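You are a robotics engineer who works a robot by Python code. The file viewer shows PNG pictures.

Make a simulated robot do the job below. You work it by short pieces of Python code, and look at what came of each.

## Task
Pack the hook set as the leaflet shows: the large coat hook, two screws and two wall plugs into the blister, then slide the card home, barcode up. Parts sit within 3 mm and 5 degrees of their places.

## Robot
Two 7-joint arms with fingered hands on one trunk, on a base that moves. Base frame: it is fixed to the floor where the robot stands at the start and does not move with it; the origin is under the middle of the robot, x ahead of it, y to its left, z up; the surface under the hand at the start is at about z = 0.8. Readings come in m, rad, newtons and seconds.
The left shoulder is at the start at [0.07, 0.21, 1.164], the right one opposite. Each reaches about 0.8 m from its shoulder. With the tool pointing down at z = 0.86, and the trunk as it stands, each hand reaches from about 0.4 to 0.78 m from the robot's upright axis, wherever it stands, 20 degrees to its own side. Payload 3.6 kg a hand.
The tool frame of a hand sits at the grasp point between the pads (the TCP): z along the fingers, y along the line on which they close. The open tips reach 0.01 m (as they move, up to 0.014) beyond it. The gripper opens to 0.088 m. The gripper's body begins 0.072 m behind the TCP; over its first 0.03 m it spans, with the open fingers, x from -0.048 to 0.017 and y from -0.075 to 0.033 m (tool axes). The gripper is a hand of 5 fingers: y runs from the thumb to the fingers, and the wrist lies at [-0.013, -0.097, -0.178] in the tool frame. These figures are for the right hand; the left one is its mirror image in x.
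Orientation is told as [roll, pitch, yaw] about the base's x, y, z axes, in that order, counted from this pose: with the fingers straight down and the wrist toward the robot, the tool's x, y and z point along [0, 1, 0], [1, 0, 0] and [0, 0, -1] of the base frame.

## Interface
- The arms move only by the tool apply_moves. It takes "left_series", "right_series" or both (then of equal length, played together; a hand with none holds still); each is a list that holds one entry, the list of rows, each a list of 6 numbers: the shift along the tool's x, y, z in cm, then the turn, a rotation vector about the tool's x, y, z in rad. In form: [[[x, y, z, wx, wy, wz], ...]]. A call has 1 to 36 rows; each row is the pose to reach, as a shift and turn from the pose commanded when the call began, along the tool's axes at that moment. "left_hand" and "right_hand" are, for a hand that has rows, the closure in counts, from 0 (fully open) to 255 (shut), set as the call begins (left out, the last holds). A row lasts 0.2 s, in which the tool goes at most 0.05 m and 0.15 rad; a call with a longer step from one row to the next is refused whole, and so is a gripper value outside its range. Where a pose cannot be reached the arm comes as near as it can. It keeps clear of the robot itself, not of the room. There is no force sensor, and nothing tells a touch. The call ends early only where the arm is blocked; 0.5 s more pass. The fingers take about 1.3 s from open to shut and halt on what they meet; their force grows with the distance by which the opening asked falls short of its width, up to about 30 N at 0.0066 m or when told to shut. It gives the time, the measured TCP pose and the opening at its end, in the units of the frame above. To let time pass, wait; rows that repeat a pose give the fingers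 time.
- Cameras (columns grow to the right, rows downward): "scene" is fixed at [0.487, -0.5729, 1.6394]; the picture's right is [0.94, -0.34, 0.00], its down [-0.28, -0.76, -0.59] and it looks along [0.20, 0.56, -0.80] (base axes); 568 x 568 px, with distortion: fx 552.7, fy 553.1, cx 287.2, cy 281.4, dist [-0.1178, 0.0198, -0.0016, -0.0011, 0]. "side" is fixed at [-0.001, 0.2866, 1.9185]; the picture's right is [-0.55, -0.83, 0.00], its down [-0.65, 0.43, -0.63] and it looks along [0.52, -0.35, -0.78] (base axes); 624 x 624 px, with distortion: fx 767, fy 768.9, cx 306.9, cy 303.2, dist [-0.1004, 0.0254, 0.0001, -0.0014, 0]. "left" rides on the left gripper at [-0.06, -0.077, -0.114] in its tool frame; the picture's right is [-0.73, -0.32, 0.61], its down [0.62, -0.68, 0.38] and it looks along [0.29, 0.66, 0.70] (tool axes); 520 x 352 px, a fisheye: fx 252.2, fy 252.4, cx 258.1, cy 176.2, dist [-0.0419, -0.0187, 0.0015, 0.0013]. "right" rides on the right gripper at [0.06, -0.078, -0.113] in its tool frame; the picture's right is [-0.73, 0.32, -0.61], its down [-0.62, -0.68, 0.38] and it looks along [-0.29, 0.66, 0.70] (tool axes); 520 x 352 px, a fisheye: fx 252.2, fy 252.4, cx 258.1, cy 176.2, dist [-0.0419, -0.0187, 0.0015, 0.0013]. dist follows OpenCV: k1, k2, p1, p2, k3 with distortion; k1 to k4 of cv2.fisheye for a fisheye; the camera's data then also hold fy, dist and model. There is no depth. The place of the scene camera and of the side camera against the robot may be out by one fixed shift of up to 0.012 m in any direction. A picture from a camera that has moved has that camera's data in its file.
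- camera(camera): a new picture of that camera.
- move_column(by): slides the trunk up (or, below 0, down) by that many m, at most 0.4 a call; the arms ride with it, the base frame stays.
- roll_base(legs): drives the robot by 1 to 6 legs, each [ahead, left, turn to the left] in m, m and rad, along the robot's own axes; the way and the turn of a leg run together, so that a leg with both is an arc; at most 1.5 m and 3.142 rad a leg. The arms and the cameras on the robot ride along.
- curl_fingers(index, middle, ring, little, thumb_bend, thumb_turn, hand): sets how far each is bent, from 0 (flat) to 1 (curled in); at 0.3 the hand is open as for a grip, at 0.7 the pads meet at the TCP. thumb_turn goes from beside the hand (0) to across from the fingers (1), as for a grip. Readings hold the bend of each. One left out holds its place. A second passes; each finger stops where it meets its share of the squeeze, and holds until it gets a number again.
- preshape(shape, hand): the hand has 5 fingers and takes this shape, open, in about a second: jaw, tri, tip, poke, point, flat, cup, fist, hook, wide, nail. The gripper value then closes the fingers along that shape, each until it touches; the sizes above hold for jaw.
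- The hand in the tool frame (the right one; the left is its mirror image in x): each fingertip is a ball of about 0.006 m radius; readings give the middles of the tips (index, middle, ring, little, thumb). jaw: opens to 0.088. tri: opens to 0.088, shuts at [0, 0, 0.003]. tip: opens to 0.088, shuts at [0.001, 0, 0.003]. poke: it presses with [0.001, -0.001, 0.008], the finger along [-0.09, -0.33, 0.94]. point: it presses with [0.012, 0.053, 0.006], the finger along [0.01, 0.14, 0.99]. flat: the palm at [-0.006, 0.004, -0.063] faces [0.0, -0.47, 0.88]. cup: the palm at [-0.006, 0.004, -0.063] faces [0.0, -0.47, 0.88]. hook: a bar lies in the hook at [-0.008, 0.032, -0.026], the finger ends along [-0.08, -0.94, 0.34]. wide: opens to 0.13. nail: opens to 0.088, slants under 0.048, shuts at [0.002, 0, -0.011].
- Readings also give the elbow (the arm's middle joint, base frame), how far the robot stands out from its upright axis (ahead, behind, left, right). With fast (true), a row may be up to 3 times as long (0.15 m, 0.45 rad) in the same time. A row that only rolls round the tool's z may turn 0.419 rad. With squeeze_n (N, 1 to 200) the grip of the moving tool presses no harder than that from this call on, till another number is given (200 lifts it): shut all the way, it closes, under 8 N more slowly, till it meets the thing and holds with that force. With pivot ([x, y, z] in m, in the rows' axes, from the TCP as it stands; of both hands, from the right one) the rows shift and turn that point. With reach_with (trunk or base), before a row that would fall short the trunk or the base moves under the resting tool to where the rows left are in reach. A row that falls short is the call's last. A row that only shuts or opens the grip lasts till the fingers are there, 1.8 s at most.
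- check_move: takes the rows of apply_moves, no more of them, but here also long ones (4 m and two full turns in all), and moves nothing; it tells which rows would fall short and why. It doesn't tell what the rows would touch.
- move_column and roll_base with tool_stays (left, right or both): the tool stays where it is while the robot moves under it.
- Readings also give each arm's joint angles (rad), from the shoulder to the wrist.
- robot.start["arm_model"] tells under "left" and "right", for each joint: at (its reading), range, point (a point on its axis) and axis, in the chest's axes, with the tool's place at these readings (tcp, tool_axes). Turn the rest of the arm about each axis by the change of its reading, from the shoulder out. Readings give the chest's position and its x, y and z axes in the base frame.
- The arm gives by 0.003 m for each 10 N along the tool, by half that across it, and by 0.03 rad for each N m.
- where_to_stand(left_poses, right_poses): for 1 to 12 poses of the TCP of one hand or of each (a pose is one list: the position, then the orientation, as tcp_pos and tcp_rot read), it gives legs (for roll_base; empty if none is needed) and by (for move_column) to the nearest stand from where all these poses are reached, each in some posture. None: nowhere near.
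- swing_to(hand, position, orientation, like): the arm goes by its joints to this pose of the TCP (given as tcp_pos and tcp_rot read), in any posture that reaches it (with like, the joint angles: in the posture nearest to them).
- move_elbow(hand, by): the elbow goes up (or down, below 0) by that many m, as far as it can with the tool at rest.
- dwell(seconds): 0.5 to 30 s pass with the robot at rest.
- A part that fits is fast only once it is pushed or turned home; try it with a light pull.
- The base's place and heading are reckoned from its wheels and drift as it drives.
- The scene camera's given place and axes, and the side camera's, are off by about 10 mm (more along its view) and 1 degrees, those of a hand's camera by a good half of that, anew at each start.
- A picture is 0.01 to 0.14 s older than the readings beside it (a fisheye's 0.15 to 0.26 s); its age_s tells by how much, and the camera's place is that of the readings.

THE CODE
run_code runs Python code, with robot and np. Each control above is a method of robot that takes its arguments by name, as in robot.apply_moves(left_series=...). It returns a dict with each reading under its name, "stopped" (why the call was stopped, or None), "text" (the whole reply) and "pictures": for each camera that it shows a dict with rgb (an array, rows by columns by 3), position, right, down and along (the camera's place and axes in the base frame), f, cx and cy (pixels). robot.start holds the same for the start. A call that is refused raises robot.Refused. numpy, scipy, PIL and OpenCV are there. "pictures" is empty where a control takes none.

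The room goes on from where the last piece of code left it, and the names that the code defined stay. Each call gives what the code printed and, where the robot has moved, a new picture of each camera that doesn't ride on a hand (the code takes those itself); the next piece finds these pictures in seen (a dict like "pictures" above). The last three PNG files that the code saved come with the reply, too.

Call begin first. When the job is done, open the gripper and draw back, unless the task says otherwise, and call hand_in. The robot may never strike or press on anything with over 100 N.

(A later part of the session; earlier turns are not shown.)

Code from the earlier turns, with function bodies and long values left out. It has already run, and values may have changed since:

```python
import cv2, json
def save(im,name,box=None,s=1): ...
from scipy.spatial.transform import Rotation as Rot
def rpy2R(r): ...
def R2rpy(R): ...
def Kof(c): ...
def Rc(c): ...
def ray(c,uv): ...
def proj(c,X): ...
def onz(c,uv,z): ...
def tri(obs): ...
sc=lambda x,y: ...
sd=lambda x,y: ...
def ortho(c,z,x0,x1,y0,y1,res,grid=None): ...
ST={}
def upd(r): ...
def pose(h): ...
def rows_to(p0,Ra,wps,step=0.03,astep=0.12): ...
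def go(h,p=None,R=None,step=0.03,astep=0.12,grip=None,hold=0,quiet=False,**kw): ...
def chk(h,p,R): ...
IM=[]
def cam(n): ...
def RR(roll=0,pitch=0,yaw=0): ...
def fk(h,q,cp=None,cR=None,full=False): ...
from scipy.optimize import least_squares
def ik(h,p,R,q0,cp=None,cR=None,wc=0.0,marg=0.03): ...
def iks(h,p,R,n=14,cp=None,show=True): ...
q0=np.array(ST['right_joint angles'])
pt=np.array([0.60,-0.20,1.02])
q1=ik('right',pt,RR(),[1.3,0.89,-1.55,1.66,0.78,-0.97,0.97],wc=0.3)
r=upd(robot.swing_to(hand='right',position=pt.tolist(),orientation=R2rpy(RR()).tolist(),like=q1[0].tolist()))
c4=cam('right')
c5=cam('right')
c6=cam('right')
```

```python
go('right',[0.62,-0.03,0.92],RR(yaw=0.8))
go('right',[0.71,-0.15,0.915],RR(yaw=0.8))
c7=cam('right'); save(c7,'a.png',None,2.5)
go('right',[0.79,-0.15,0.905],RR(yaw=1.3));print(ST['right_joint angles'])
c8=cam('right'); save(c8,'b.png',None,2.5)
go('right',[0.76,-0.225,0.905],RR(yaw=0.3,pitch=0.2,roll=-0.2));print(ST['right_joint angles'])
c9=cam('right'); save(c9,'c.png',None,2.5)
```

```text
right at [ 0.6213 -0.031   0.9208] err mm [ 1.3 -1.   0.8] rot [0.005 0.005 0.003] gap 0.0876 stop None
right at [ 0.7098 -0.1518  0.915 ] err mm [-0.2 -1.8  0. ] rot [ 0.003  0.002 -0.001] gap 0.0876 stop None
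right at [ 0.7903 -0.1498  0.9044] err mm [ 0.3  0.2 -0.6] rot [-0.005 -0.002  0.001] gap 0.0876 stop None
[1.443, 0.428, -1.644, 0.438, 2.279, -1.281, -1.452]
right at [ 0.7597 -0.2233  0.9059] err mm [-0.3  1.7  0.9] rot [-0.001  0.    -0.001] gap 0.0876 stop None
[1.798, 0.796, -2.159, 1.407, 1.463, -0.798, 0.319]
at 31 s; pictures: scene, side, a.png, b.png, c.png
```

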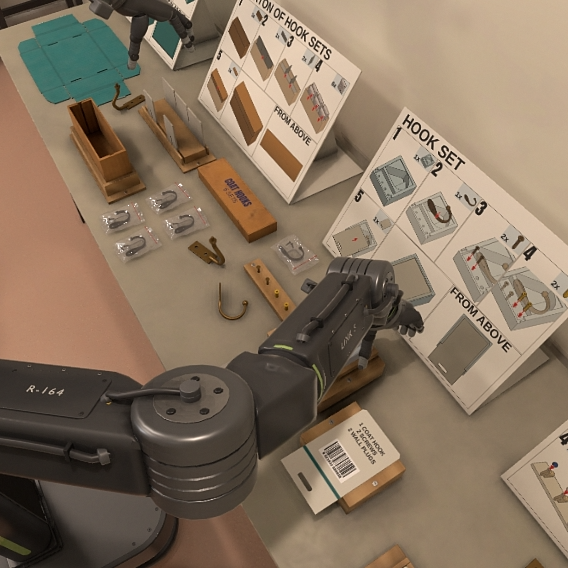

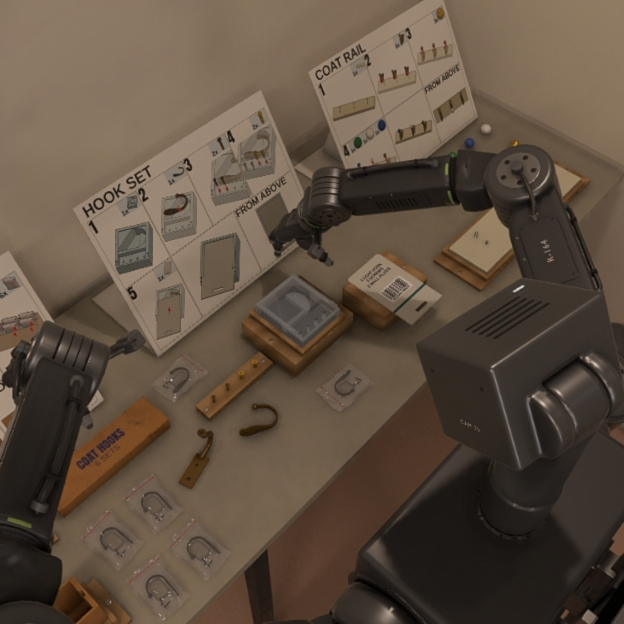

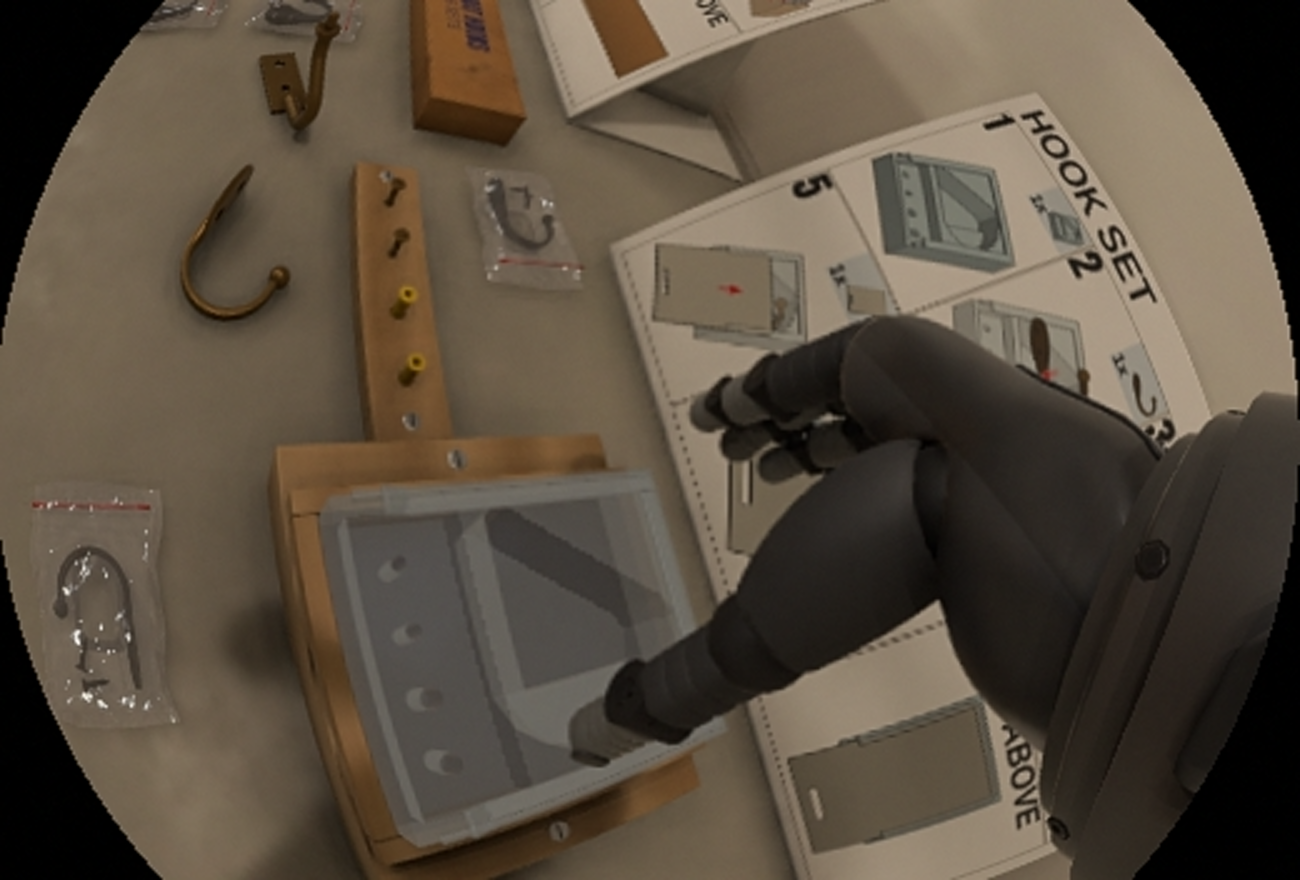

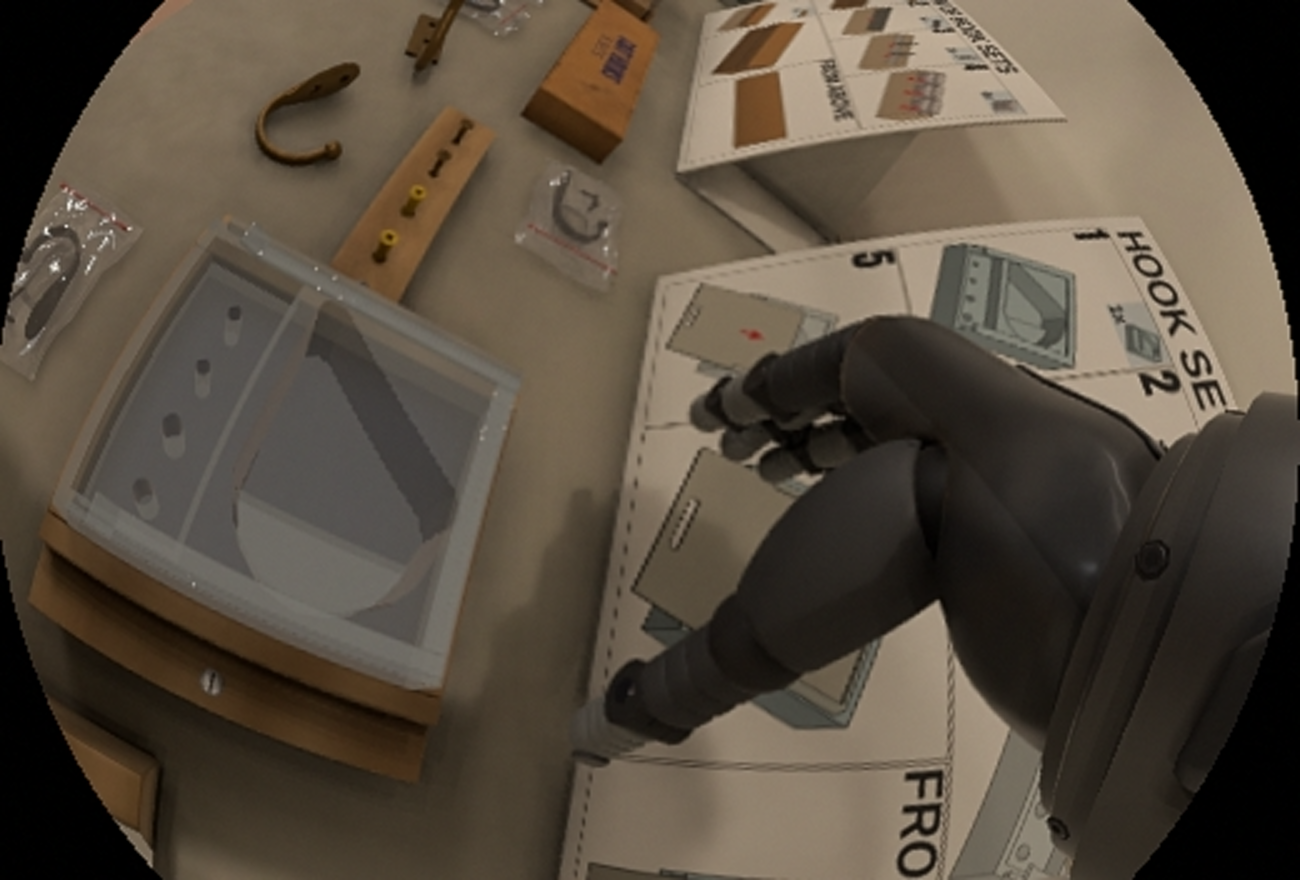

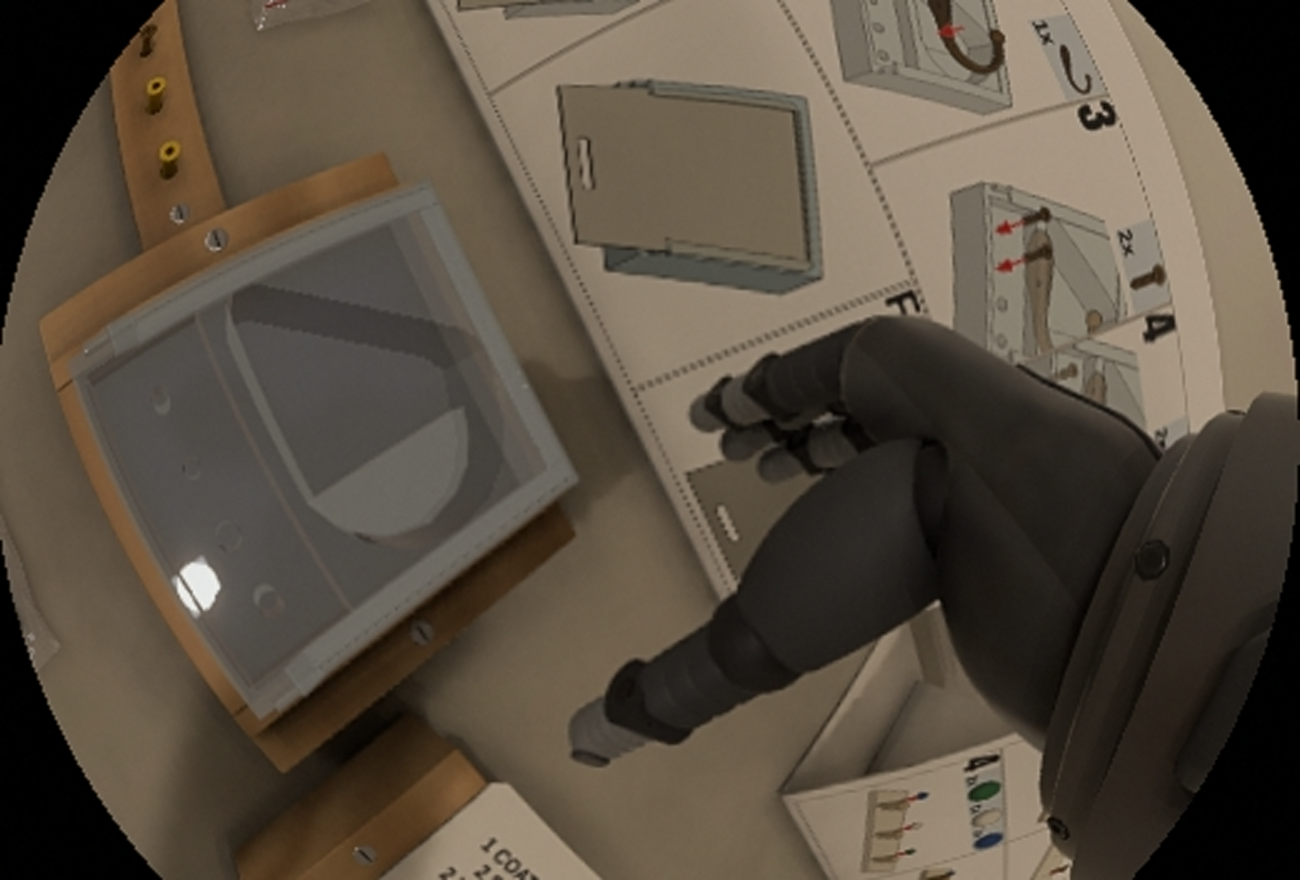

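```python
u25=lambda x,y:((x+.5)/2.5-.5,(y+.5)/2.5-.5)
OBS={
0:dict(A=(127,201),B=(281,359),C=(339,361),D=(582,556),P1=(214,273),P2=(258,316),S1=(146,199),S2=(178,235),ball=(114,344),bx=(197,67),Lc=(320,112),sNL=(229,462),sFL=(417,267)),
1:dict(B=(169,424),C=(227,433),D=(562,689),P1=(89,315),P2=(135,370),S2=(55,265),Lc=(248,99),sNL=(91,580),sFL=(335,293)),
2:dict(A=(158,202),B=(369,403),C=(453,408),P1=(281,296),P2=(341,351),S1=(184,202),S2=(228,246),ball=(148,383),E=(762,803),bx=(238,49),Lc=(381,106),sFL=(524,293)),
3:dict(A=(239,305),B=(526,546),C=(628,562),P1=(423,440),P2=(500,502),S1=(281,314),S2=(348,376),ball=(267,541),bx=(307,99),Lc=(473,175),sFL=(669,420)),
4:dict(A=(572,303),ball=(628,512),K1=(256,242),K2=(316,273),bx=(575,118),Lc=(695,200)),
5:dict(A=(444,519),B=(742,725),C=(836,732),S1=(513,545),S2=(595,606),ball=(522,772),K1=(71,479),K2=(134,517),bx=(462,228),Lc=(634,310)),
6:dict(A=(655,511),B=(752,837),P1=(745,719),P2=(768,796),K1=(428,274),K2=(455,331),sFL=(903,796)),
7:dict(B=(410,421),C=(457,459),D=(559,830),P1=(408,294),P2=(416,362),ball=(279,276),S1=(397,184),S2=(401,235),bx=(526,118),Lc=(610,244),sNL=(276,447),sFL=(599,434)),
8:dict(D=(212,682),P1=(418,193),P2=(389,238),ball=(332,151),Lc=(658,277)),
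9:dict(B=(179,214),C=(216,239),D=(421,632),P1=(155,87),P2=(170,151),E=(364,854),sNL=(39,320),sFL=(386,153))}
OBS={i:{k:u25(*v) for k,v in d.items()} for i,d in OBS.items()}
HE={'right':np.zeros(6),'left':np.zeros(6)}
def cc(c,he=None,dp=None):
    if c['name'] not in HE: return c
    if he is None: he=HE[c['name']]
    if dp is None: dp=c.get('dp',np.zeros(6))
    T=c['tR']; R=T@Rot.from_rotvec(he[3:]).as_matrix()@T.T@Rc(c); p=c['position']+T@he[:3]
    D=Rot.from_rotvec(dp[3:]).as_matrix(); R=D@R; p=c['tp']+D@(p-c['tp'])+dp[:3]
    d=dict(c); d.update(position=p,right=R[:,0],down=R[:,1],along=R[:,2],name='fixed'); return d
def BA(OBS,sp=0.0004,sr=0.0015,hands=('right',),show=True):
    names=sorted({k for d in OBS.values() for k in d if sum(k in e for e in OBS.values())>1});ids=list(OBS)
    X0=np.array([tri([(cc(IM[i]),OBS[i][k]) for i in ids if k in OBS[i]])[0] for k in names])
    nh=6*len(hands)
    def un(x): return {h:x[6*j:6*j+6] for j,h in enumerate(hands)},x[nh:nh+6*len(ids)].reshape(-1,6),x[nh+6*len(ids):].reshape(-1,3)
    def f(x,det=False):
        he,dp,X=un(x);res=[];dd={}
        for j,i in enumerate(ids):
            c=cc(IM[i],he.get(IM[i]['name']),dp[j]);ks=[k for k in OBS[i] if k in names]
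            e=proj(c,X[[names.index(k) for k in ks]])-np.array([OBS[i][k] for k in ks]);res+=list(e.ravel()/0.35);dd[i]=dict(zip(ks,np.round(np.linalg.norm(e,axis=1),1).tolist()))
        if det:return dd
        res+=list((dp/np.array([sp]*3+[sr]*3)).ravel())
        for h in hands:res+=list(he[h]/np.array([.005]*3+[.012]*3))
        return np.array(res)
    s=least_squares(f,np.r_[np.concatenate([HE[h] for h in hands]),np.zeros(6*len(ids)),X0.ravel()],loss='soft_l1',f_scale=2,x_scale=0.001)
    he,dp,X=un(s.x);cov=np.linalg.inv(s.jac.T@s.jac)
    if show:
        print('he',he,'sd',np.sqrt(np.diag(cov))[:nh])
        for j,(i,d) in enumerate(f(s.x,True).items()):print(i,np.round(dp[j]*1000,1),d)
    return he,dict(zip(ids,dp)),dict(zip(names,X))
he,dps,PT=BA(OBS)
HE.update(he)
for i,d in dps.items():IM[i]['dp']=d
for k,v in PT.items():print(k,v)
```

```text
he {'right': array([ 0.008 , -0.0074,  0.0036,  0.0109, -0.0034, -0.0072])} sd [0.0006 0.0007 0.0018 0.0027 0.002  0.0019]
0 [-0.1 -0.7 -0.2 -1.2  0.5 -0.5] {'A': 0.5, 'B': 0.3, 'C': 0.4, 'D': 0.5, 'P1': 0.5, 'P2': 0.2, 'S1': 0.3, 'S2': 0.2, 'ball': 0.6, 'bx': 0.5, 'Lc': 0.4, 'sNL': 0.4, 'sFL': 0.8}
1 [-0.2 -0.1 -0.1  0.4  0.2  0.8] {'B': 0.3, 'C': 0.1, 'D': 0.1, 'P1': 0.2, 'P2': 0.1, 'S2': 0.2, 'Lc': 0.4, 'sNL': 0.1, 'sFL': 0.5}
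2 [ 0.4  0.5  0.4  2.  -0.6  0.1] {'A': 0.2, 'B': 0.3, 'C': 0.1, 'P1': 0.2, 'P2': 0.1, 'S1': 0.2, 'S2': 0.1, 'ball': 0.3, 'E': 0.0, 'bx': 0.4, 'Lc': 0.4, 'sFL': 0.2}
3 [-0.5  0.2 -0.1  0.3 -1.1  0.2] {'A': 0.1, 'B': 0.7, 'C': 0.2, 'P1': 0.2, 'P2': 0.3, 'S1': 0.4, 'S2': 0.2, 'ball': 0.1, 'bx': 0.2, 'Lc': 0.6, 'sFL': 1.1}
4 [ 0.4 -0.6  0.1 -1.   0.  -0.7] {'A': 0.2, 'ball': 0.7, 'K1': 0.1, 'K2': 0.1, 'bx': 0.1, 'Lc': 0.8}
5 [-0.1  1.3 -0.3 -0.   0.3  1.5] {'A': 0.3, 'B': 0.3, 'C': 0.1, 'S1': 0.1, 'S2': 0.2, 'ball': 0.3, 'K1': 0.1, 'K2': 0.1, 'bx': 0.4, 'Lc': 0.1}
6 [ 0.3 -0.1  0.4 -0.2 -0.5 -0.4] {'A': 0.4, 'B': 0.3, 'P1': 0.2, 'P2': 0.3, 'K1': 0.3, 'K2': 0.1, 'sFL': 0.4}
7 [-0.2 -0.1  0.1 -0.4  1.  -1. ] {'B': 0.3, 'C': 0.2, 'D': 0.1, 'P1': 0.3, 'P2': 0.2, 'ball': 0.3, 'S1': 0.5, 'S2': 0.3, 'bx': 0.3, 'Lc': 0.4, 'sNL': 0.1, 'sFL': 0.5}
8 [-0.1  0.1 -0.1 -0.4  0.1 -0.8] {'D': 0.2, 'P1': 0.1, 'P2': 0.0, 'ball': 0.1, 'Lc': 0.4}
9 [ 0.2 -0.1 -0.   0.  -0.3  1.1] {'B': 0.3, 'C': 0.1, 'D': 0.3, 'P1': 0.5, 'P2': 0.1, 'E': 0.0, 'sNL': 0.5, 'sFL': 0.6}
A [0.64   0.0541 0.8056]
B [ 0.6698 -0.0768  0.8064]
C [ 0.6803 -0.1009  0.8322]
D [ 0.711  -0.2318  0.8322]
E [ 0.6575 -0.2897  0.8363]
K1 [0.5497 0.1374 0.7964]
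K2 [0.5627 0.115  0.7962]
Lc [0.7829 0.0692 0.7988]
P1 [ 0.6588 -0.0269  0.82  ]
P2 [ 0.6661 -0.0581  0.8201]
S1 [0.6448 0.0356 0.8197]
S2 [0.6519 0.0046 0.8194]
ball [ 0.6023 -0.018   0.7982]
bx [0.7114 0.1309 0.8182]
sFL [ 0.743  -0.079   0.8312]
sNL [ 0.6154 -0.1087  0.8325]
at 31 s; pictures: none, as the robot has not moved
```

```python
def view(c,X,fov=0.08,n=800,up=(0,0,1),gain=1.0):
    # virtual pinhole view centred on X, fov = width in m at X
    c=cc(c);d=np.array(X)-c['position'];L=np.linalg.norm(d);d/=L
    r=np.cross(d,up);r/=np.linalg.norm(r);dn=np.cross(d,r);f=n*L/fov
    v=dict(name='virt',model='radial',dist=np.zeros(5),f=f,fy=f,cx=n/2-.5,cy=n/2-.5,position=c['position'],right=r,down=dn,along=d)
    u,w=np.meshgrid(np.arange(n),np.arange(n))
    D=((u-v['cx'])/f)[...,None]*r+((w-v['cy'])/f)[...,None]*dn+d
    uv=proj(c,D.reshape(-1,3)+c['position']).reshape(n,n,2).astype(np.float32)
    im=cv2.remap(np.asarray(c['rgb']).astype(np.uint8),uv[...,0],uv[...,1],cv2.INTER_LANCZOS4)
    v['rgb']=np.clip(im.astype(float)*gain,0,255).astype(np.uint8);return v
def circ(v,X,r,col=(0,255,0)):
    p=proj(v,X)[0];L=np.linalg.norm(np.array(X)-v['position'])
    cv2.circle(v['rgb'],(int(p[0]*16),int(p[1]*16)),int(max(2,v['f']*r/L)*16),col,1,cv2.LINE_AA,4)
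def line(v,Xs,col=(0,255,0),closed=False):
    p=proj(v,Xs);cv2.polylines(v['rgb'],[np.round(p*16).astype(np.int32)],closed,col,1,cv2.LINE_AA,4)
def tipsW(c): return c['tp']+c['tips']@c['tR'].T
c=dict(IM[6]);c['dp']=np.zeros(6);T=tipsW(c)
vs=[]
for k in(1,4):
    v=view(c,T[k],0.06,600,gain=2.0)
    for t in T:circ(v,t,0.006)
    vs.append(v['rgb'])
save(np.hstack(vs),'a.png')
```

```text
at 31 s; pictures: a.png
```

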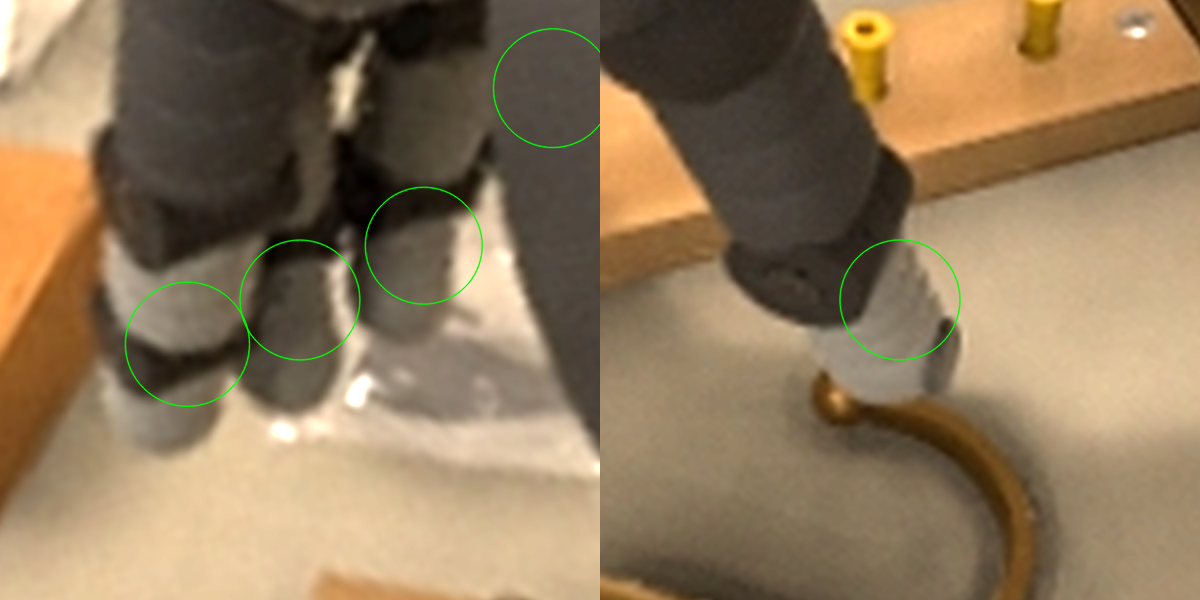

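```python
vi=view(c,T[1],0.06,600);vt=view(c,T[4],0.06,600)
def back(v,c,uv): return proj(cc(c),v['position']+ray(v,uv)[0]*0.1)[0]
TIPOBS=[(6,0,back(vi,c,(163,395))),(6,1,back(vi,c,(290,357))),(6,2,back(vi,c,(398,287))),(6,4,back(vt,c,(290,338)))]
go('right',[0.68,-0.15,0.94],RR())
go('right',[0.62,-0.10,0.92],RR(roll=0.6,yaw=0.2));print(ST['right_joint angles'])
c10=cam('right'); save(c10,'a.png',None,2.5)
go('right',[0.68,-0.06,0.91],RR(pitch=0.45,roll=0.2,yaw=0.3));print(ST['right_joint angles'])
c11=cam('right'); save(c11,'b.png',None,2.5)
go('right',[0.64,-0.14,0.92],RR(pitch=-0.45,yaw=0.1));print(ST['right_joint angles'])
c12=cam('right'); save(c12,'c.png',None,2.5)
```

```text
right at [ 0.6803 -0.1476  0.9411] err mm [0.3 2.4 1.1] rot [ 0.002 -0.003  0.   ] gap 0.0876 stop None
right at [ 0.619  -0.1021  0.9185] err mm [-1.  -2.1 -1.5] rot [-0.006  0.005 -0.001] gap 0.0876 stop None
[1.721, 1.093, -2.096, 1.951, 1.482, -0.335, 0.857]
right at [ 0.6805 -0.0576  0.9104] err mm [0.5 2.4 0.4] rot [ 0.003 -0.002  0.003] gap 0.0876 stop None
[1.728, 0.536, -2.021, 1.33, 1.876, -0.993, 0.485]
right at [ 0.6408 -0.1422  0.9205] err mm [ 0.8 -2.2  0.5] rot [-0.001 -0.001 -0.002] gap 0.0876 stop None
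[1.607, 1.098, -2.094, 2.251, 0.016, -0.998, 1.744]
at 39 s; pictures: scene, side, a.png, b.png, c.png
```

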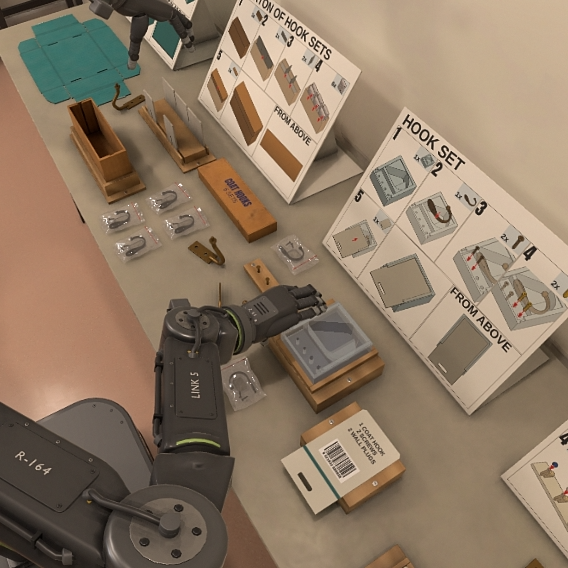

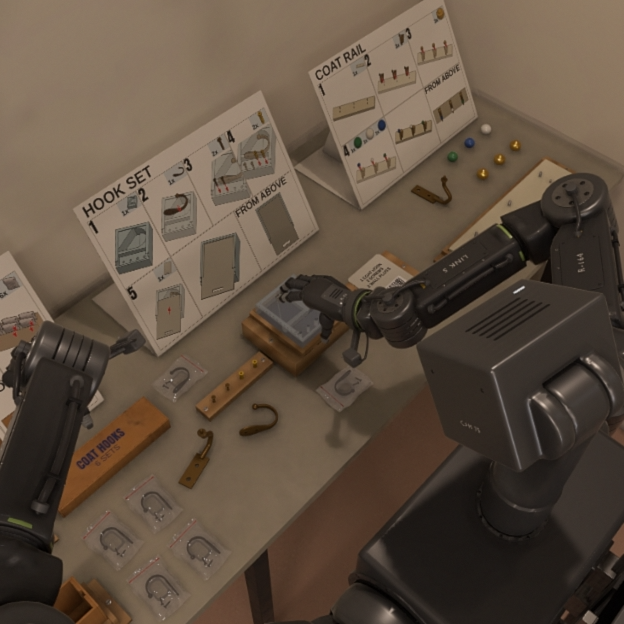

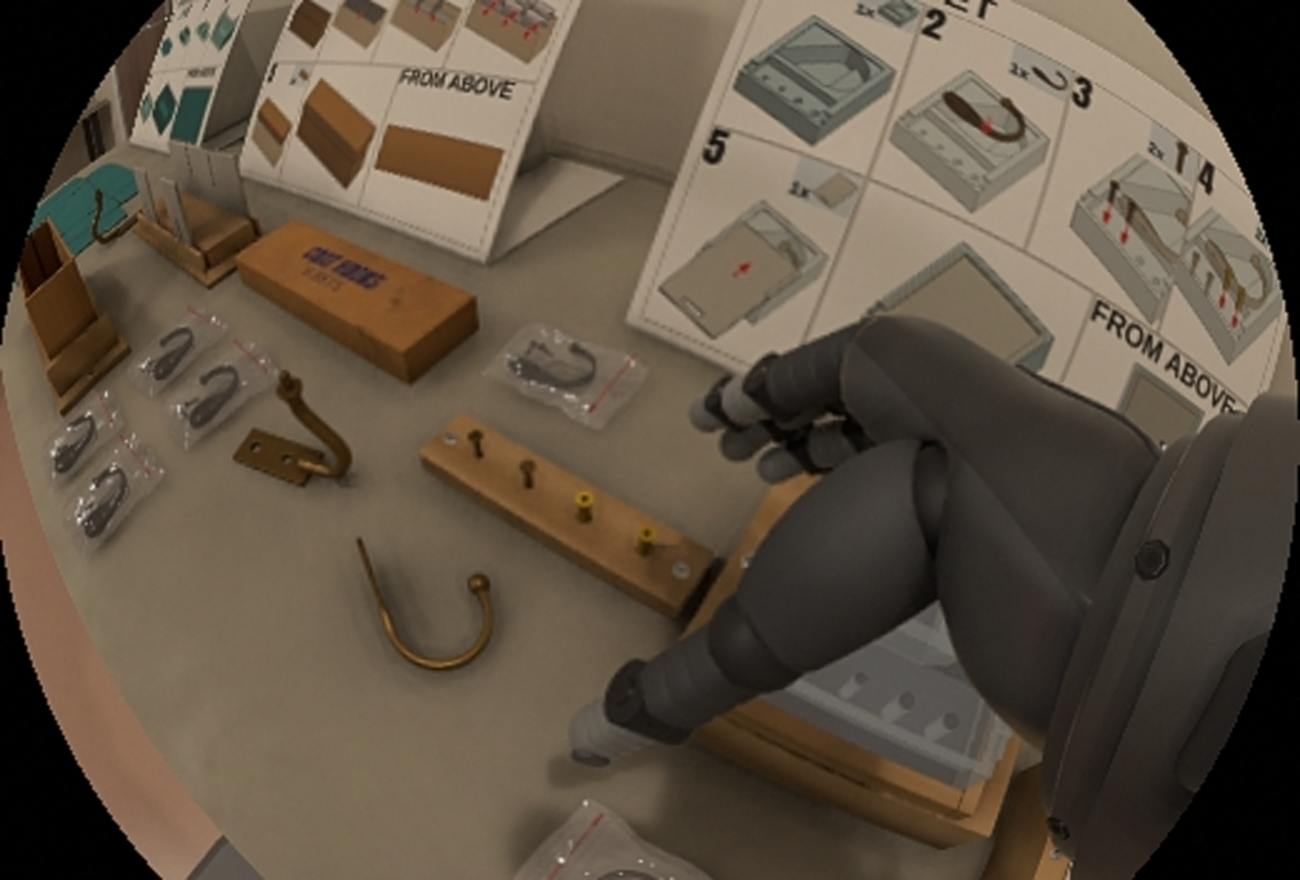

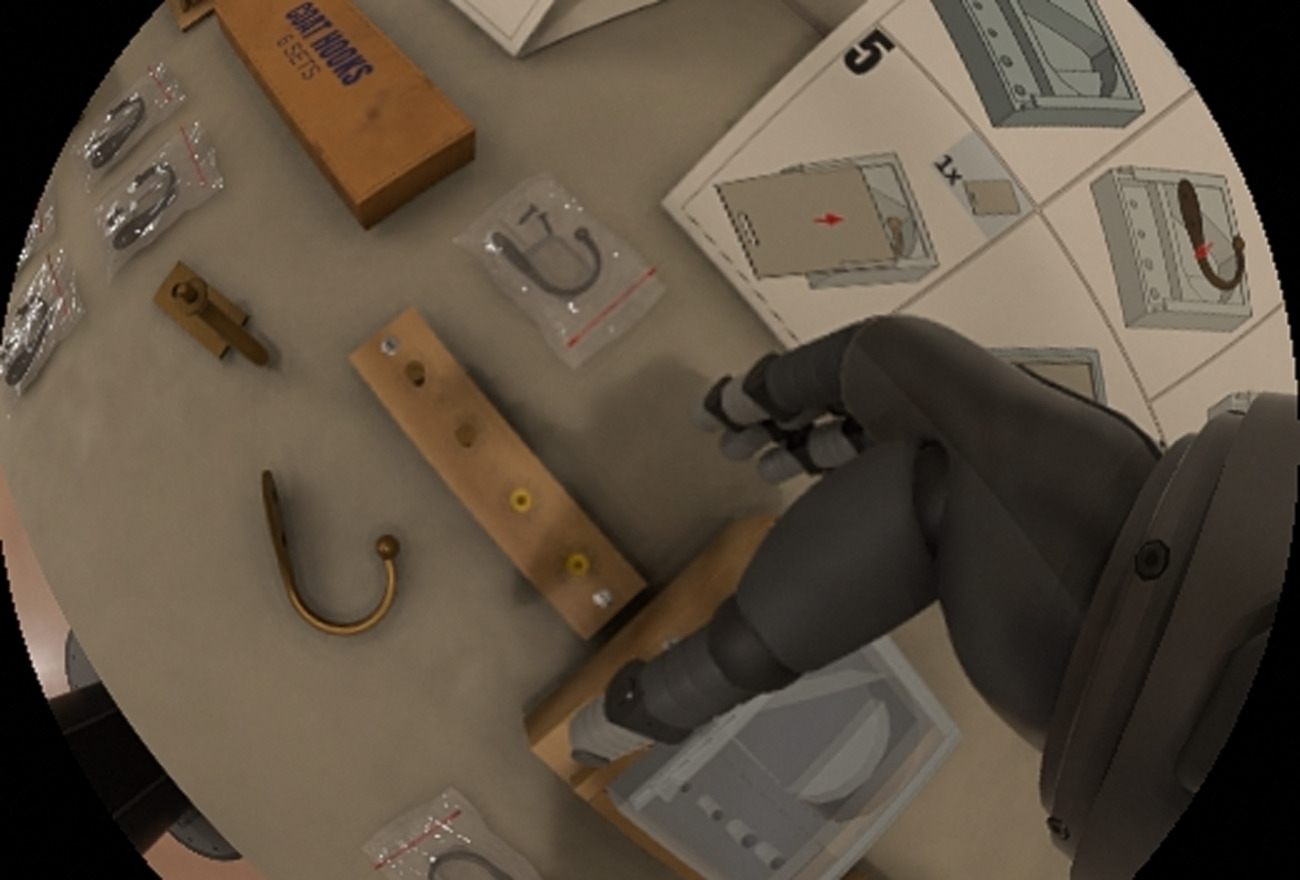

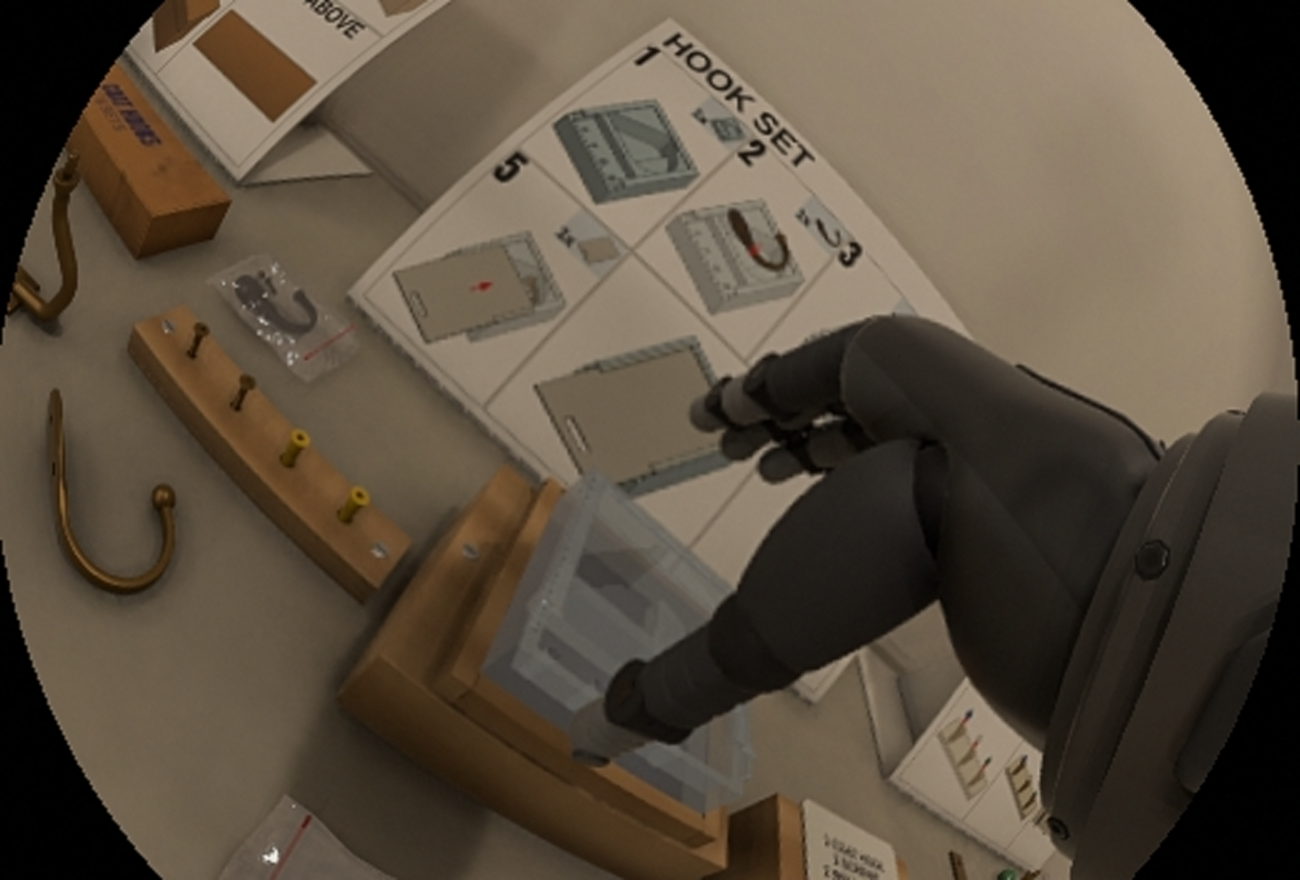

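```python
N={10:dict(A=(450,439),B=(681,570),P1=(585,498),P2=(647,534),S1=(475,436),S2=(528,466),ball=(478,583),K1=(256,447),K2=(286,461),bx=(476,296),Lc=(626,321)),
11:dict(A=(390,346),B=(602,598),P1=(521,500),P2=(578,564),S1=(416,373),S2=(467,433),ball=(388,547),bx=(475,127),Lc=(662,203)),
12:dict(A=(168,327),B=(379,551),C=(470,551),P1=(301,438),P2=(360,496),S1=(202,329),S2=(247,382),ball=(163,495),bx=(231,201),Lc=(346,294),sFL=(504,465))}
OBS.update({i:{k:u25(*v) for k,v in d.items()} for i,d in N.items()})
he,dps,PT=BA(OBS)
HE.update(he)
for i,d in dps.items():IM[i]['dp']=d
for k,v in PT.items():print(k,v)
for i,k,uv in TIPOBS:
    c=dict(IM[i]);c['dp']=np.zeros(6);T=tipsW(c)[k];c2_=cc(c);d=ray(c2_,uv)[0];e=(T-c2_['position']);e=e-d*(e@d)
    print(k,'tip minus ray, tool frame mm',c['tR'].T@e*1000)
```

```text
he {'right': array([ 0.0076, -0.0077, -0.0015,  0.0096, -0.0033, -0.0073])} sd [0.0005 0.0006 0.0008 0.0021 0.0016 0.0015]
0 [-0.1 -0.4 -0.2 -0.7  0.5 -0.6] {'A': 0.4, 'B': 0.3, 'C': 0.5, 'D': 0.5, 'P1': 0.5, 'P2': 0.2, 'S1': 0.3, 'S2': 0.1, 'ball': 0.6, 'bx': 0.5, 'Lc': 0.4, 'sNL': 0.4, 'sFL': 0.8}
1 [-0.1  0.2 -0.   0.7  0.2  0.5] {'B': 0.3, 'C': 0.1, 'D': 0.2, 'P1': 0.2, 'P2': 0.1, 'S2': 0.1, 'Lc': 0.4, 'sNL': 0.1, 'sFL': 0.4}
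2 [ 0.6  0.9  0.4  2.5 -0.4  0.2] {'A': 0.1, 'B': 0.3, 'C': 0.2, 'P1': 0.1, 'P2': 0.1, 'S1': 0.2, 'S2': 0.1, 'ball': 0.2, 'E': 0.1, 'bx': 0.6, 'Lc': 0.4, 'sFL': 0.2}
3 [-0.3  0.6 -0.   0.7 -1.1  0.3] {'A': 0.1, 'B': 0.8, 'C': 0.2, 'P1': 0.1, 'P2': 0.3, 'S1': 0.5, 'S2': 0.1, 'ball': 0.2, 'bx': 0.2, 'Lc': 0.5, 'sFL': 1.0}
4 [ 0.4 -0.4  0.1 -0.8 -0.1 -0.2] {'A': 0.2, 'ball': 1.0, 'K1': 0.1, 'K2': 0.2, 'bx': 0.3, 'Lc': 0.9}
5 [ 0.1  1.7 -0.2  0.3  0.2  1.8] {'A': 0.5, 'B': 0.4, 'C': 0.1, 'S1': 0.2, 'S2': 0.3, 'ball': 0.3, 'K1': 0.1, 'K2': 0.1, 'bx': 0.3, 'Lc': 0.1}
6 [ 0.3  0.   0.3 -0.3 -0.6  0.3] {'A': 0.5, 'B': 0.2, 'P1': 0.3, 'P2': 0.2, 'K1': 0.3, 'K2': 0.1, 'sFL': 0.5}
7 [-0.2  0.1  0.1 -0.2  1.3 -0.9] {'B': 0.3, 'C': 0.3, 'D': 0.1, 'P1': 0.3, 'P2': 0.1, 'ball': 0.2, 'S1': 0.4, 'S2': 0.3, 'bx': 0.3, 'Lc': 0.5, 'sNL': 0.1, 'sFL': 0.5}
8 [-0.2  0.1 -0.2 -0.4  0.2 -0.7] {'D': 0.2, 'P1': 0.1, 'P2': 0.1, 'ball': 0.2, 'Lc': 0.4}
9 [-0.  -0.9  0.  -0.6 -0.   1.5] {'B': 0.3, 'C': 0.2, 'D': 0.3, 'P1': 0.5, 'P2': 0.1, 'E': 0.1, 'sNL': 0.5, 'sFL': 0.5}
10 [ 0.1 -0.9 -0.5 -1.6  0.4 -0.9] {'A': 0.3, 'B': 0.4, 'P1': 0.3, 'P2': 0.3, 'S1': 0.4, 'S2': 0.1, 'ball': 0.2, 'K1': 0.3, 'K2': 0.8, 'bx': 0.5, 'Lc': 0.1}
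11 [-0.7  0.1  0.2 -0.2  0.9 -0.1] {'A': 0.2, 'B': 0.5, 'P1': 0.1, 'P2': 0.2, 'S1': 1.1, 'S2': 0.3, 'ball': 0.4, 'bx': 0.6, 'Lc': 0.2}
12 [ 0.  -0.4 -0.  -0.2 -1.3 -0.6] {'A': 0.3, 'B': 0.4, 'C': 0.3, 'P1': 0.3, 'P2': 0.3, 'S1': 0.2, 'S2': 0.1, 'ball': 0.6, 'bx': 0.2, 'Lc': 0.6, 'sFL': 0.3}
A [0.64   0.054  0.8111]
B [ 0.6701 -0.0767  0.8115]
C [ 0.6805 -0.1009  0.8376]
D [ 0.7113 -0.2318  0.8371]
E [ 0.6578 -0.2897  0.8411]
K1 [0.55   0.1375 0.8013]
K2 [0.5629 0.115  0.8012]
Lc [0.7831 0.0692 0.8042]
P1 [ 0.659  -0.0269  0.8254]
P2 [ 0.6664 -0.0581  0.8252]
S1 [0.6448 0.0355 0.8253]
S2 [0.6522 0.0047 0.8247]
ball [ 0.6025 -0.0179  0.8036]
bx [0.7116 0.1312 0.8238]
sFL [ 0.7433 -0.0789  0.8364]
sNL [ 0.6157 -0.1086  0.8374]
0 tip minus ray, tool frame mm [-2.1842 -0.5664 -0.5019]
1 tip minus ray, tool frame mm [-1.0118  0.4844 -1.2082]
2 tip minus ray, tool frame mm [-1.7508 -1.1495 -0.0124]
4 tip minus ray, tool frame mm [-0.9449 -0.3578 -0.4434]
at 39 s; pictures: none, as the robot has not moved
```

```python
YAW=0.23
O=np.r_[(PT['C'][:2]+PT['D'][:2])/2,0];RW=Rot.from_euler('z',YAW).as_matrix()
def W(u,v=None,z=None):
    a=np.array(u,float) if v is None else np.array([u,v,z],float)
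    return O+(a/1000)@RW.T
def Wi(X): return (np.array(X)-O)@RW*1000
def orthoW(c,z,u0,u1,v0,v1,res=0.2,grid=10,gain=1.0,off=0):
    c=cc(c);us=np.arange(u1,u0,-res);vs=np.arange(v1,v0,-res);U,V=np.meshgrid(us,vs,indexing='ij')
    uv=proj(c,W(np.c_[U.ravel(),V.ravel(),np.full(U.size,z)])).reshape(*U.shape,2).astype(np.float32)
    im=cv2.remap(np.asarray(c['rgb']).astype(np.uint8),uv[...,0],uv[...,1],cv2.INTER_LANCZOS4)
    im=np.clip((im.astype(float)-off)*gain,0,255).astype(np.uint8)
    if grid:
        for x in np.arange(np.ceil(u0/grid)*grid,u1,grid):
            r=int(round((u1-x)/res)); cv2.putText(im,'%d'%x,(2,r+4),0,0.4,(0,255,255),1)
            for y in np.arange(np.ceil(v0/grid)*grid,v1,grid): cv2.circle(im,(int(round((v1-y)/res)),r),1,(0,255,255),-1)
        for y in np.arange(np.ceil(v0/grid)*grid,v1,grid): cv2.putText(im,'%d'%y,(int(round((v1-y)/res))-10,12),0,0.4,(0,255,255),1)
    return im
for k,v in PT.items():print(k,np.round(Wi(v),1))
for i in(0,1,2,7,8,9,11):print(i,np.round(Wi(cc(IM[i])['position'])))
def T3(d):
    X,e=tri([(cc(IM[i]),u25(*p)) for i,p in d.items()]);return np.round(Wi(X),1),np.round(np.abs(e).max(),1)
print('farR top',T3({1:(637,503),9:(579,481),0:(638,415),11:(962,737)}))
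print('farL top',T3({1:(405,304),9:(428,182),0:(474,272),8:(521,382),7:(650,472)}))
save(np.vstack([np.hstack([orthoW(IM[i],850,-70,70,-65,65,0.2,10,2.5,50) for i in r]) for r in((1,9),(7,8))]),'a.png')
```

```text
A [ -4.2 227.3 811.1]
B [ -4.7  93.2 811.5]
C [ -0.1  67.3 837.6]
D [  0.1 -67.3 837.1]
E [ -65.2 -111.5  841.1]
K1 [-72.8 329.1 801.3]
K2 [-65.4 304.3 801.2]
Lc [138.6 209.4 804.2]
P1 [ -4.1 144.2 825.4]
P2 [ -4.1 112.2 825.2]
S1 [ -3.7 208.2 825.3]
S2 [ -3.6 176.5 824.7]
ball [-57.1 165.9 803.6]
bx [ 83.1 286.1 823.8]
sFL [ 66.1  74.3 836.4]
sNL [-65.   74.5 837.4]
0 [-133.   25. 1065.]
1 [ -61.   21. 1021.]
2 [-122.   73. 1017.]
7 [ -92.   -1. 1029.]
8 [   7.  -67. 1019.]
9 [ -37.   -1. 1019.]
11 [ -24.  144. 1060.]
farR top (array([ 54. , -47.9, 872.3]), np.float64(1.2))
farL top (array([ 57.4,  47.4, 868.5]), np.float64(1.1))
at 39 s; pictures: a.png
```

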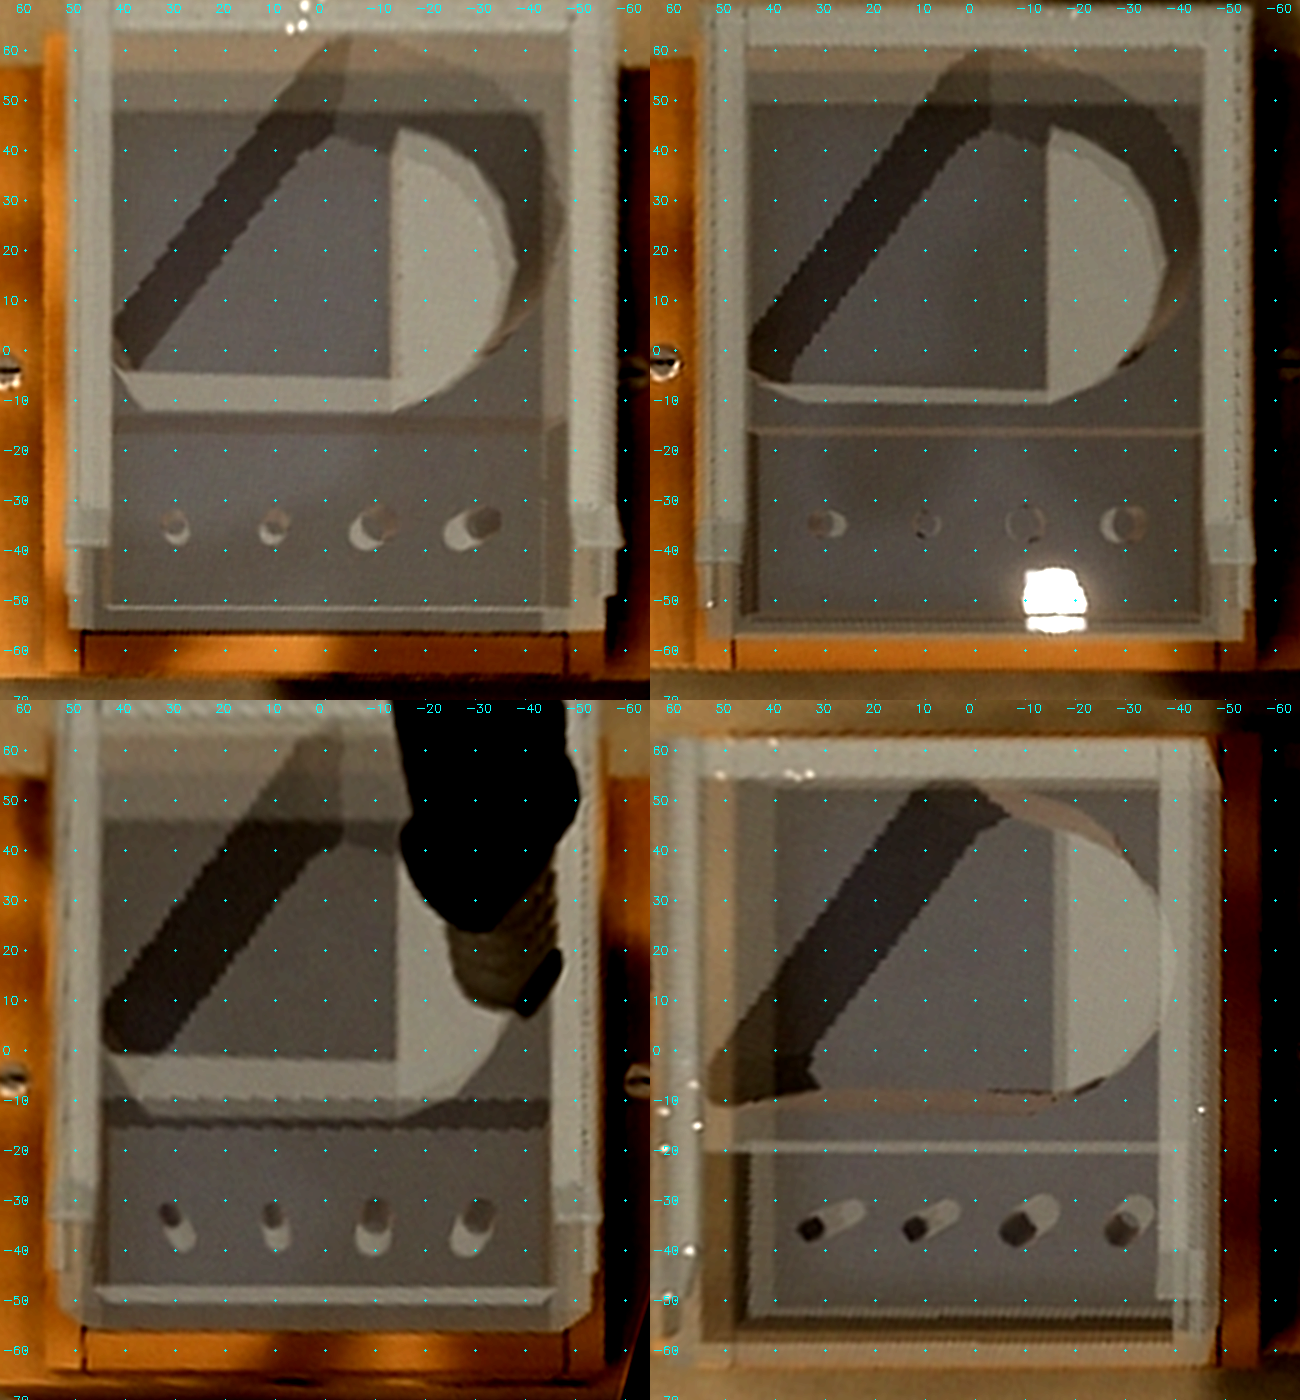

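```python
def TO(d,z,u1,v1,res):
    obs=[(cc(IM[i]),proj(cc(IM[i]),W(u1-p[1]*res,v1-p[0]*res,z))[0]) for i,p in d.items()]
    X,e=tri(obs);return np.round(Wi(X),1),np.round(np.abs(e).max(),1)
for d in [{1:(175,521),9:(172,523),7:(170,515),8:(161,528)},{1:(275,521),9:(276,524),7:(273,515),8:(264,528)},{1:(379,521),9:(376,524),7:(375,514),8:(367,529)},{1:(483,521),9:(479,524),7:(480,514),8:(470,529)}]:print(TO(d,850,70,65,0.2))
print('step corner',TO({1:(390,378),9:(398,388),7:(397,361)},850,70,65,0.2))
print('apex top',TO({1:(348,35),9:(340,48),7:(338,28),8:(322,84)},850,70,65,0.2))
save(np.vstack([np.hstack([orthoW(IM[i],805,-125,-35,125,235,0.2,10,2,10) for i in r]) for r in((3,11),(10,7),(4,6))]),'a.png')
# leaflet
vs=[]
for i,p in((11,(1175,245)),(10,(970,135)),(9,(1040,270)),(1,(1030,270))):
    c=cc(IM[i]);X=c['position']+ray(c,u25(*p))[0]*0.25
    vs.append(view(IM[i],X,0.12,650,gain=1.4)['rgb'])
save(np.vstack([np.hstack(vs[:2]),np.hstack(vs[2:])]),'b.png')
```

```text
(array([-34.6,  29.9, 854.6]), np.float64(0.5))
(array([-34.7,  10. , 854.4]), np.float64(0.9))
(array([-34.7,  -9.9, 854.7]), np.float64(0.4))
(array([-34.7, -30.1, 854.9]), np.float64(0.4))
step corner (array([ -9. , -12.6, 861.6]), np.float64(2.6))
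apex top (array([ 51.4,  -3.1, 864.3]), np.float64(3.5))
at 39 s; pictures: a.png, b.png
```

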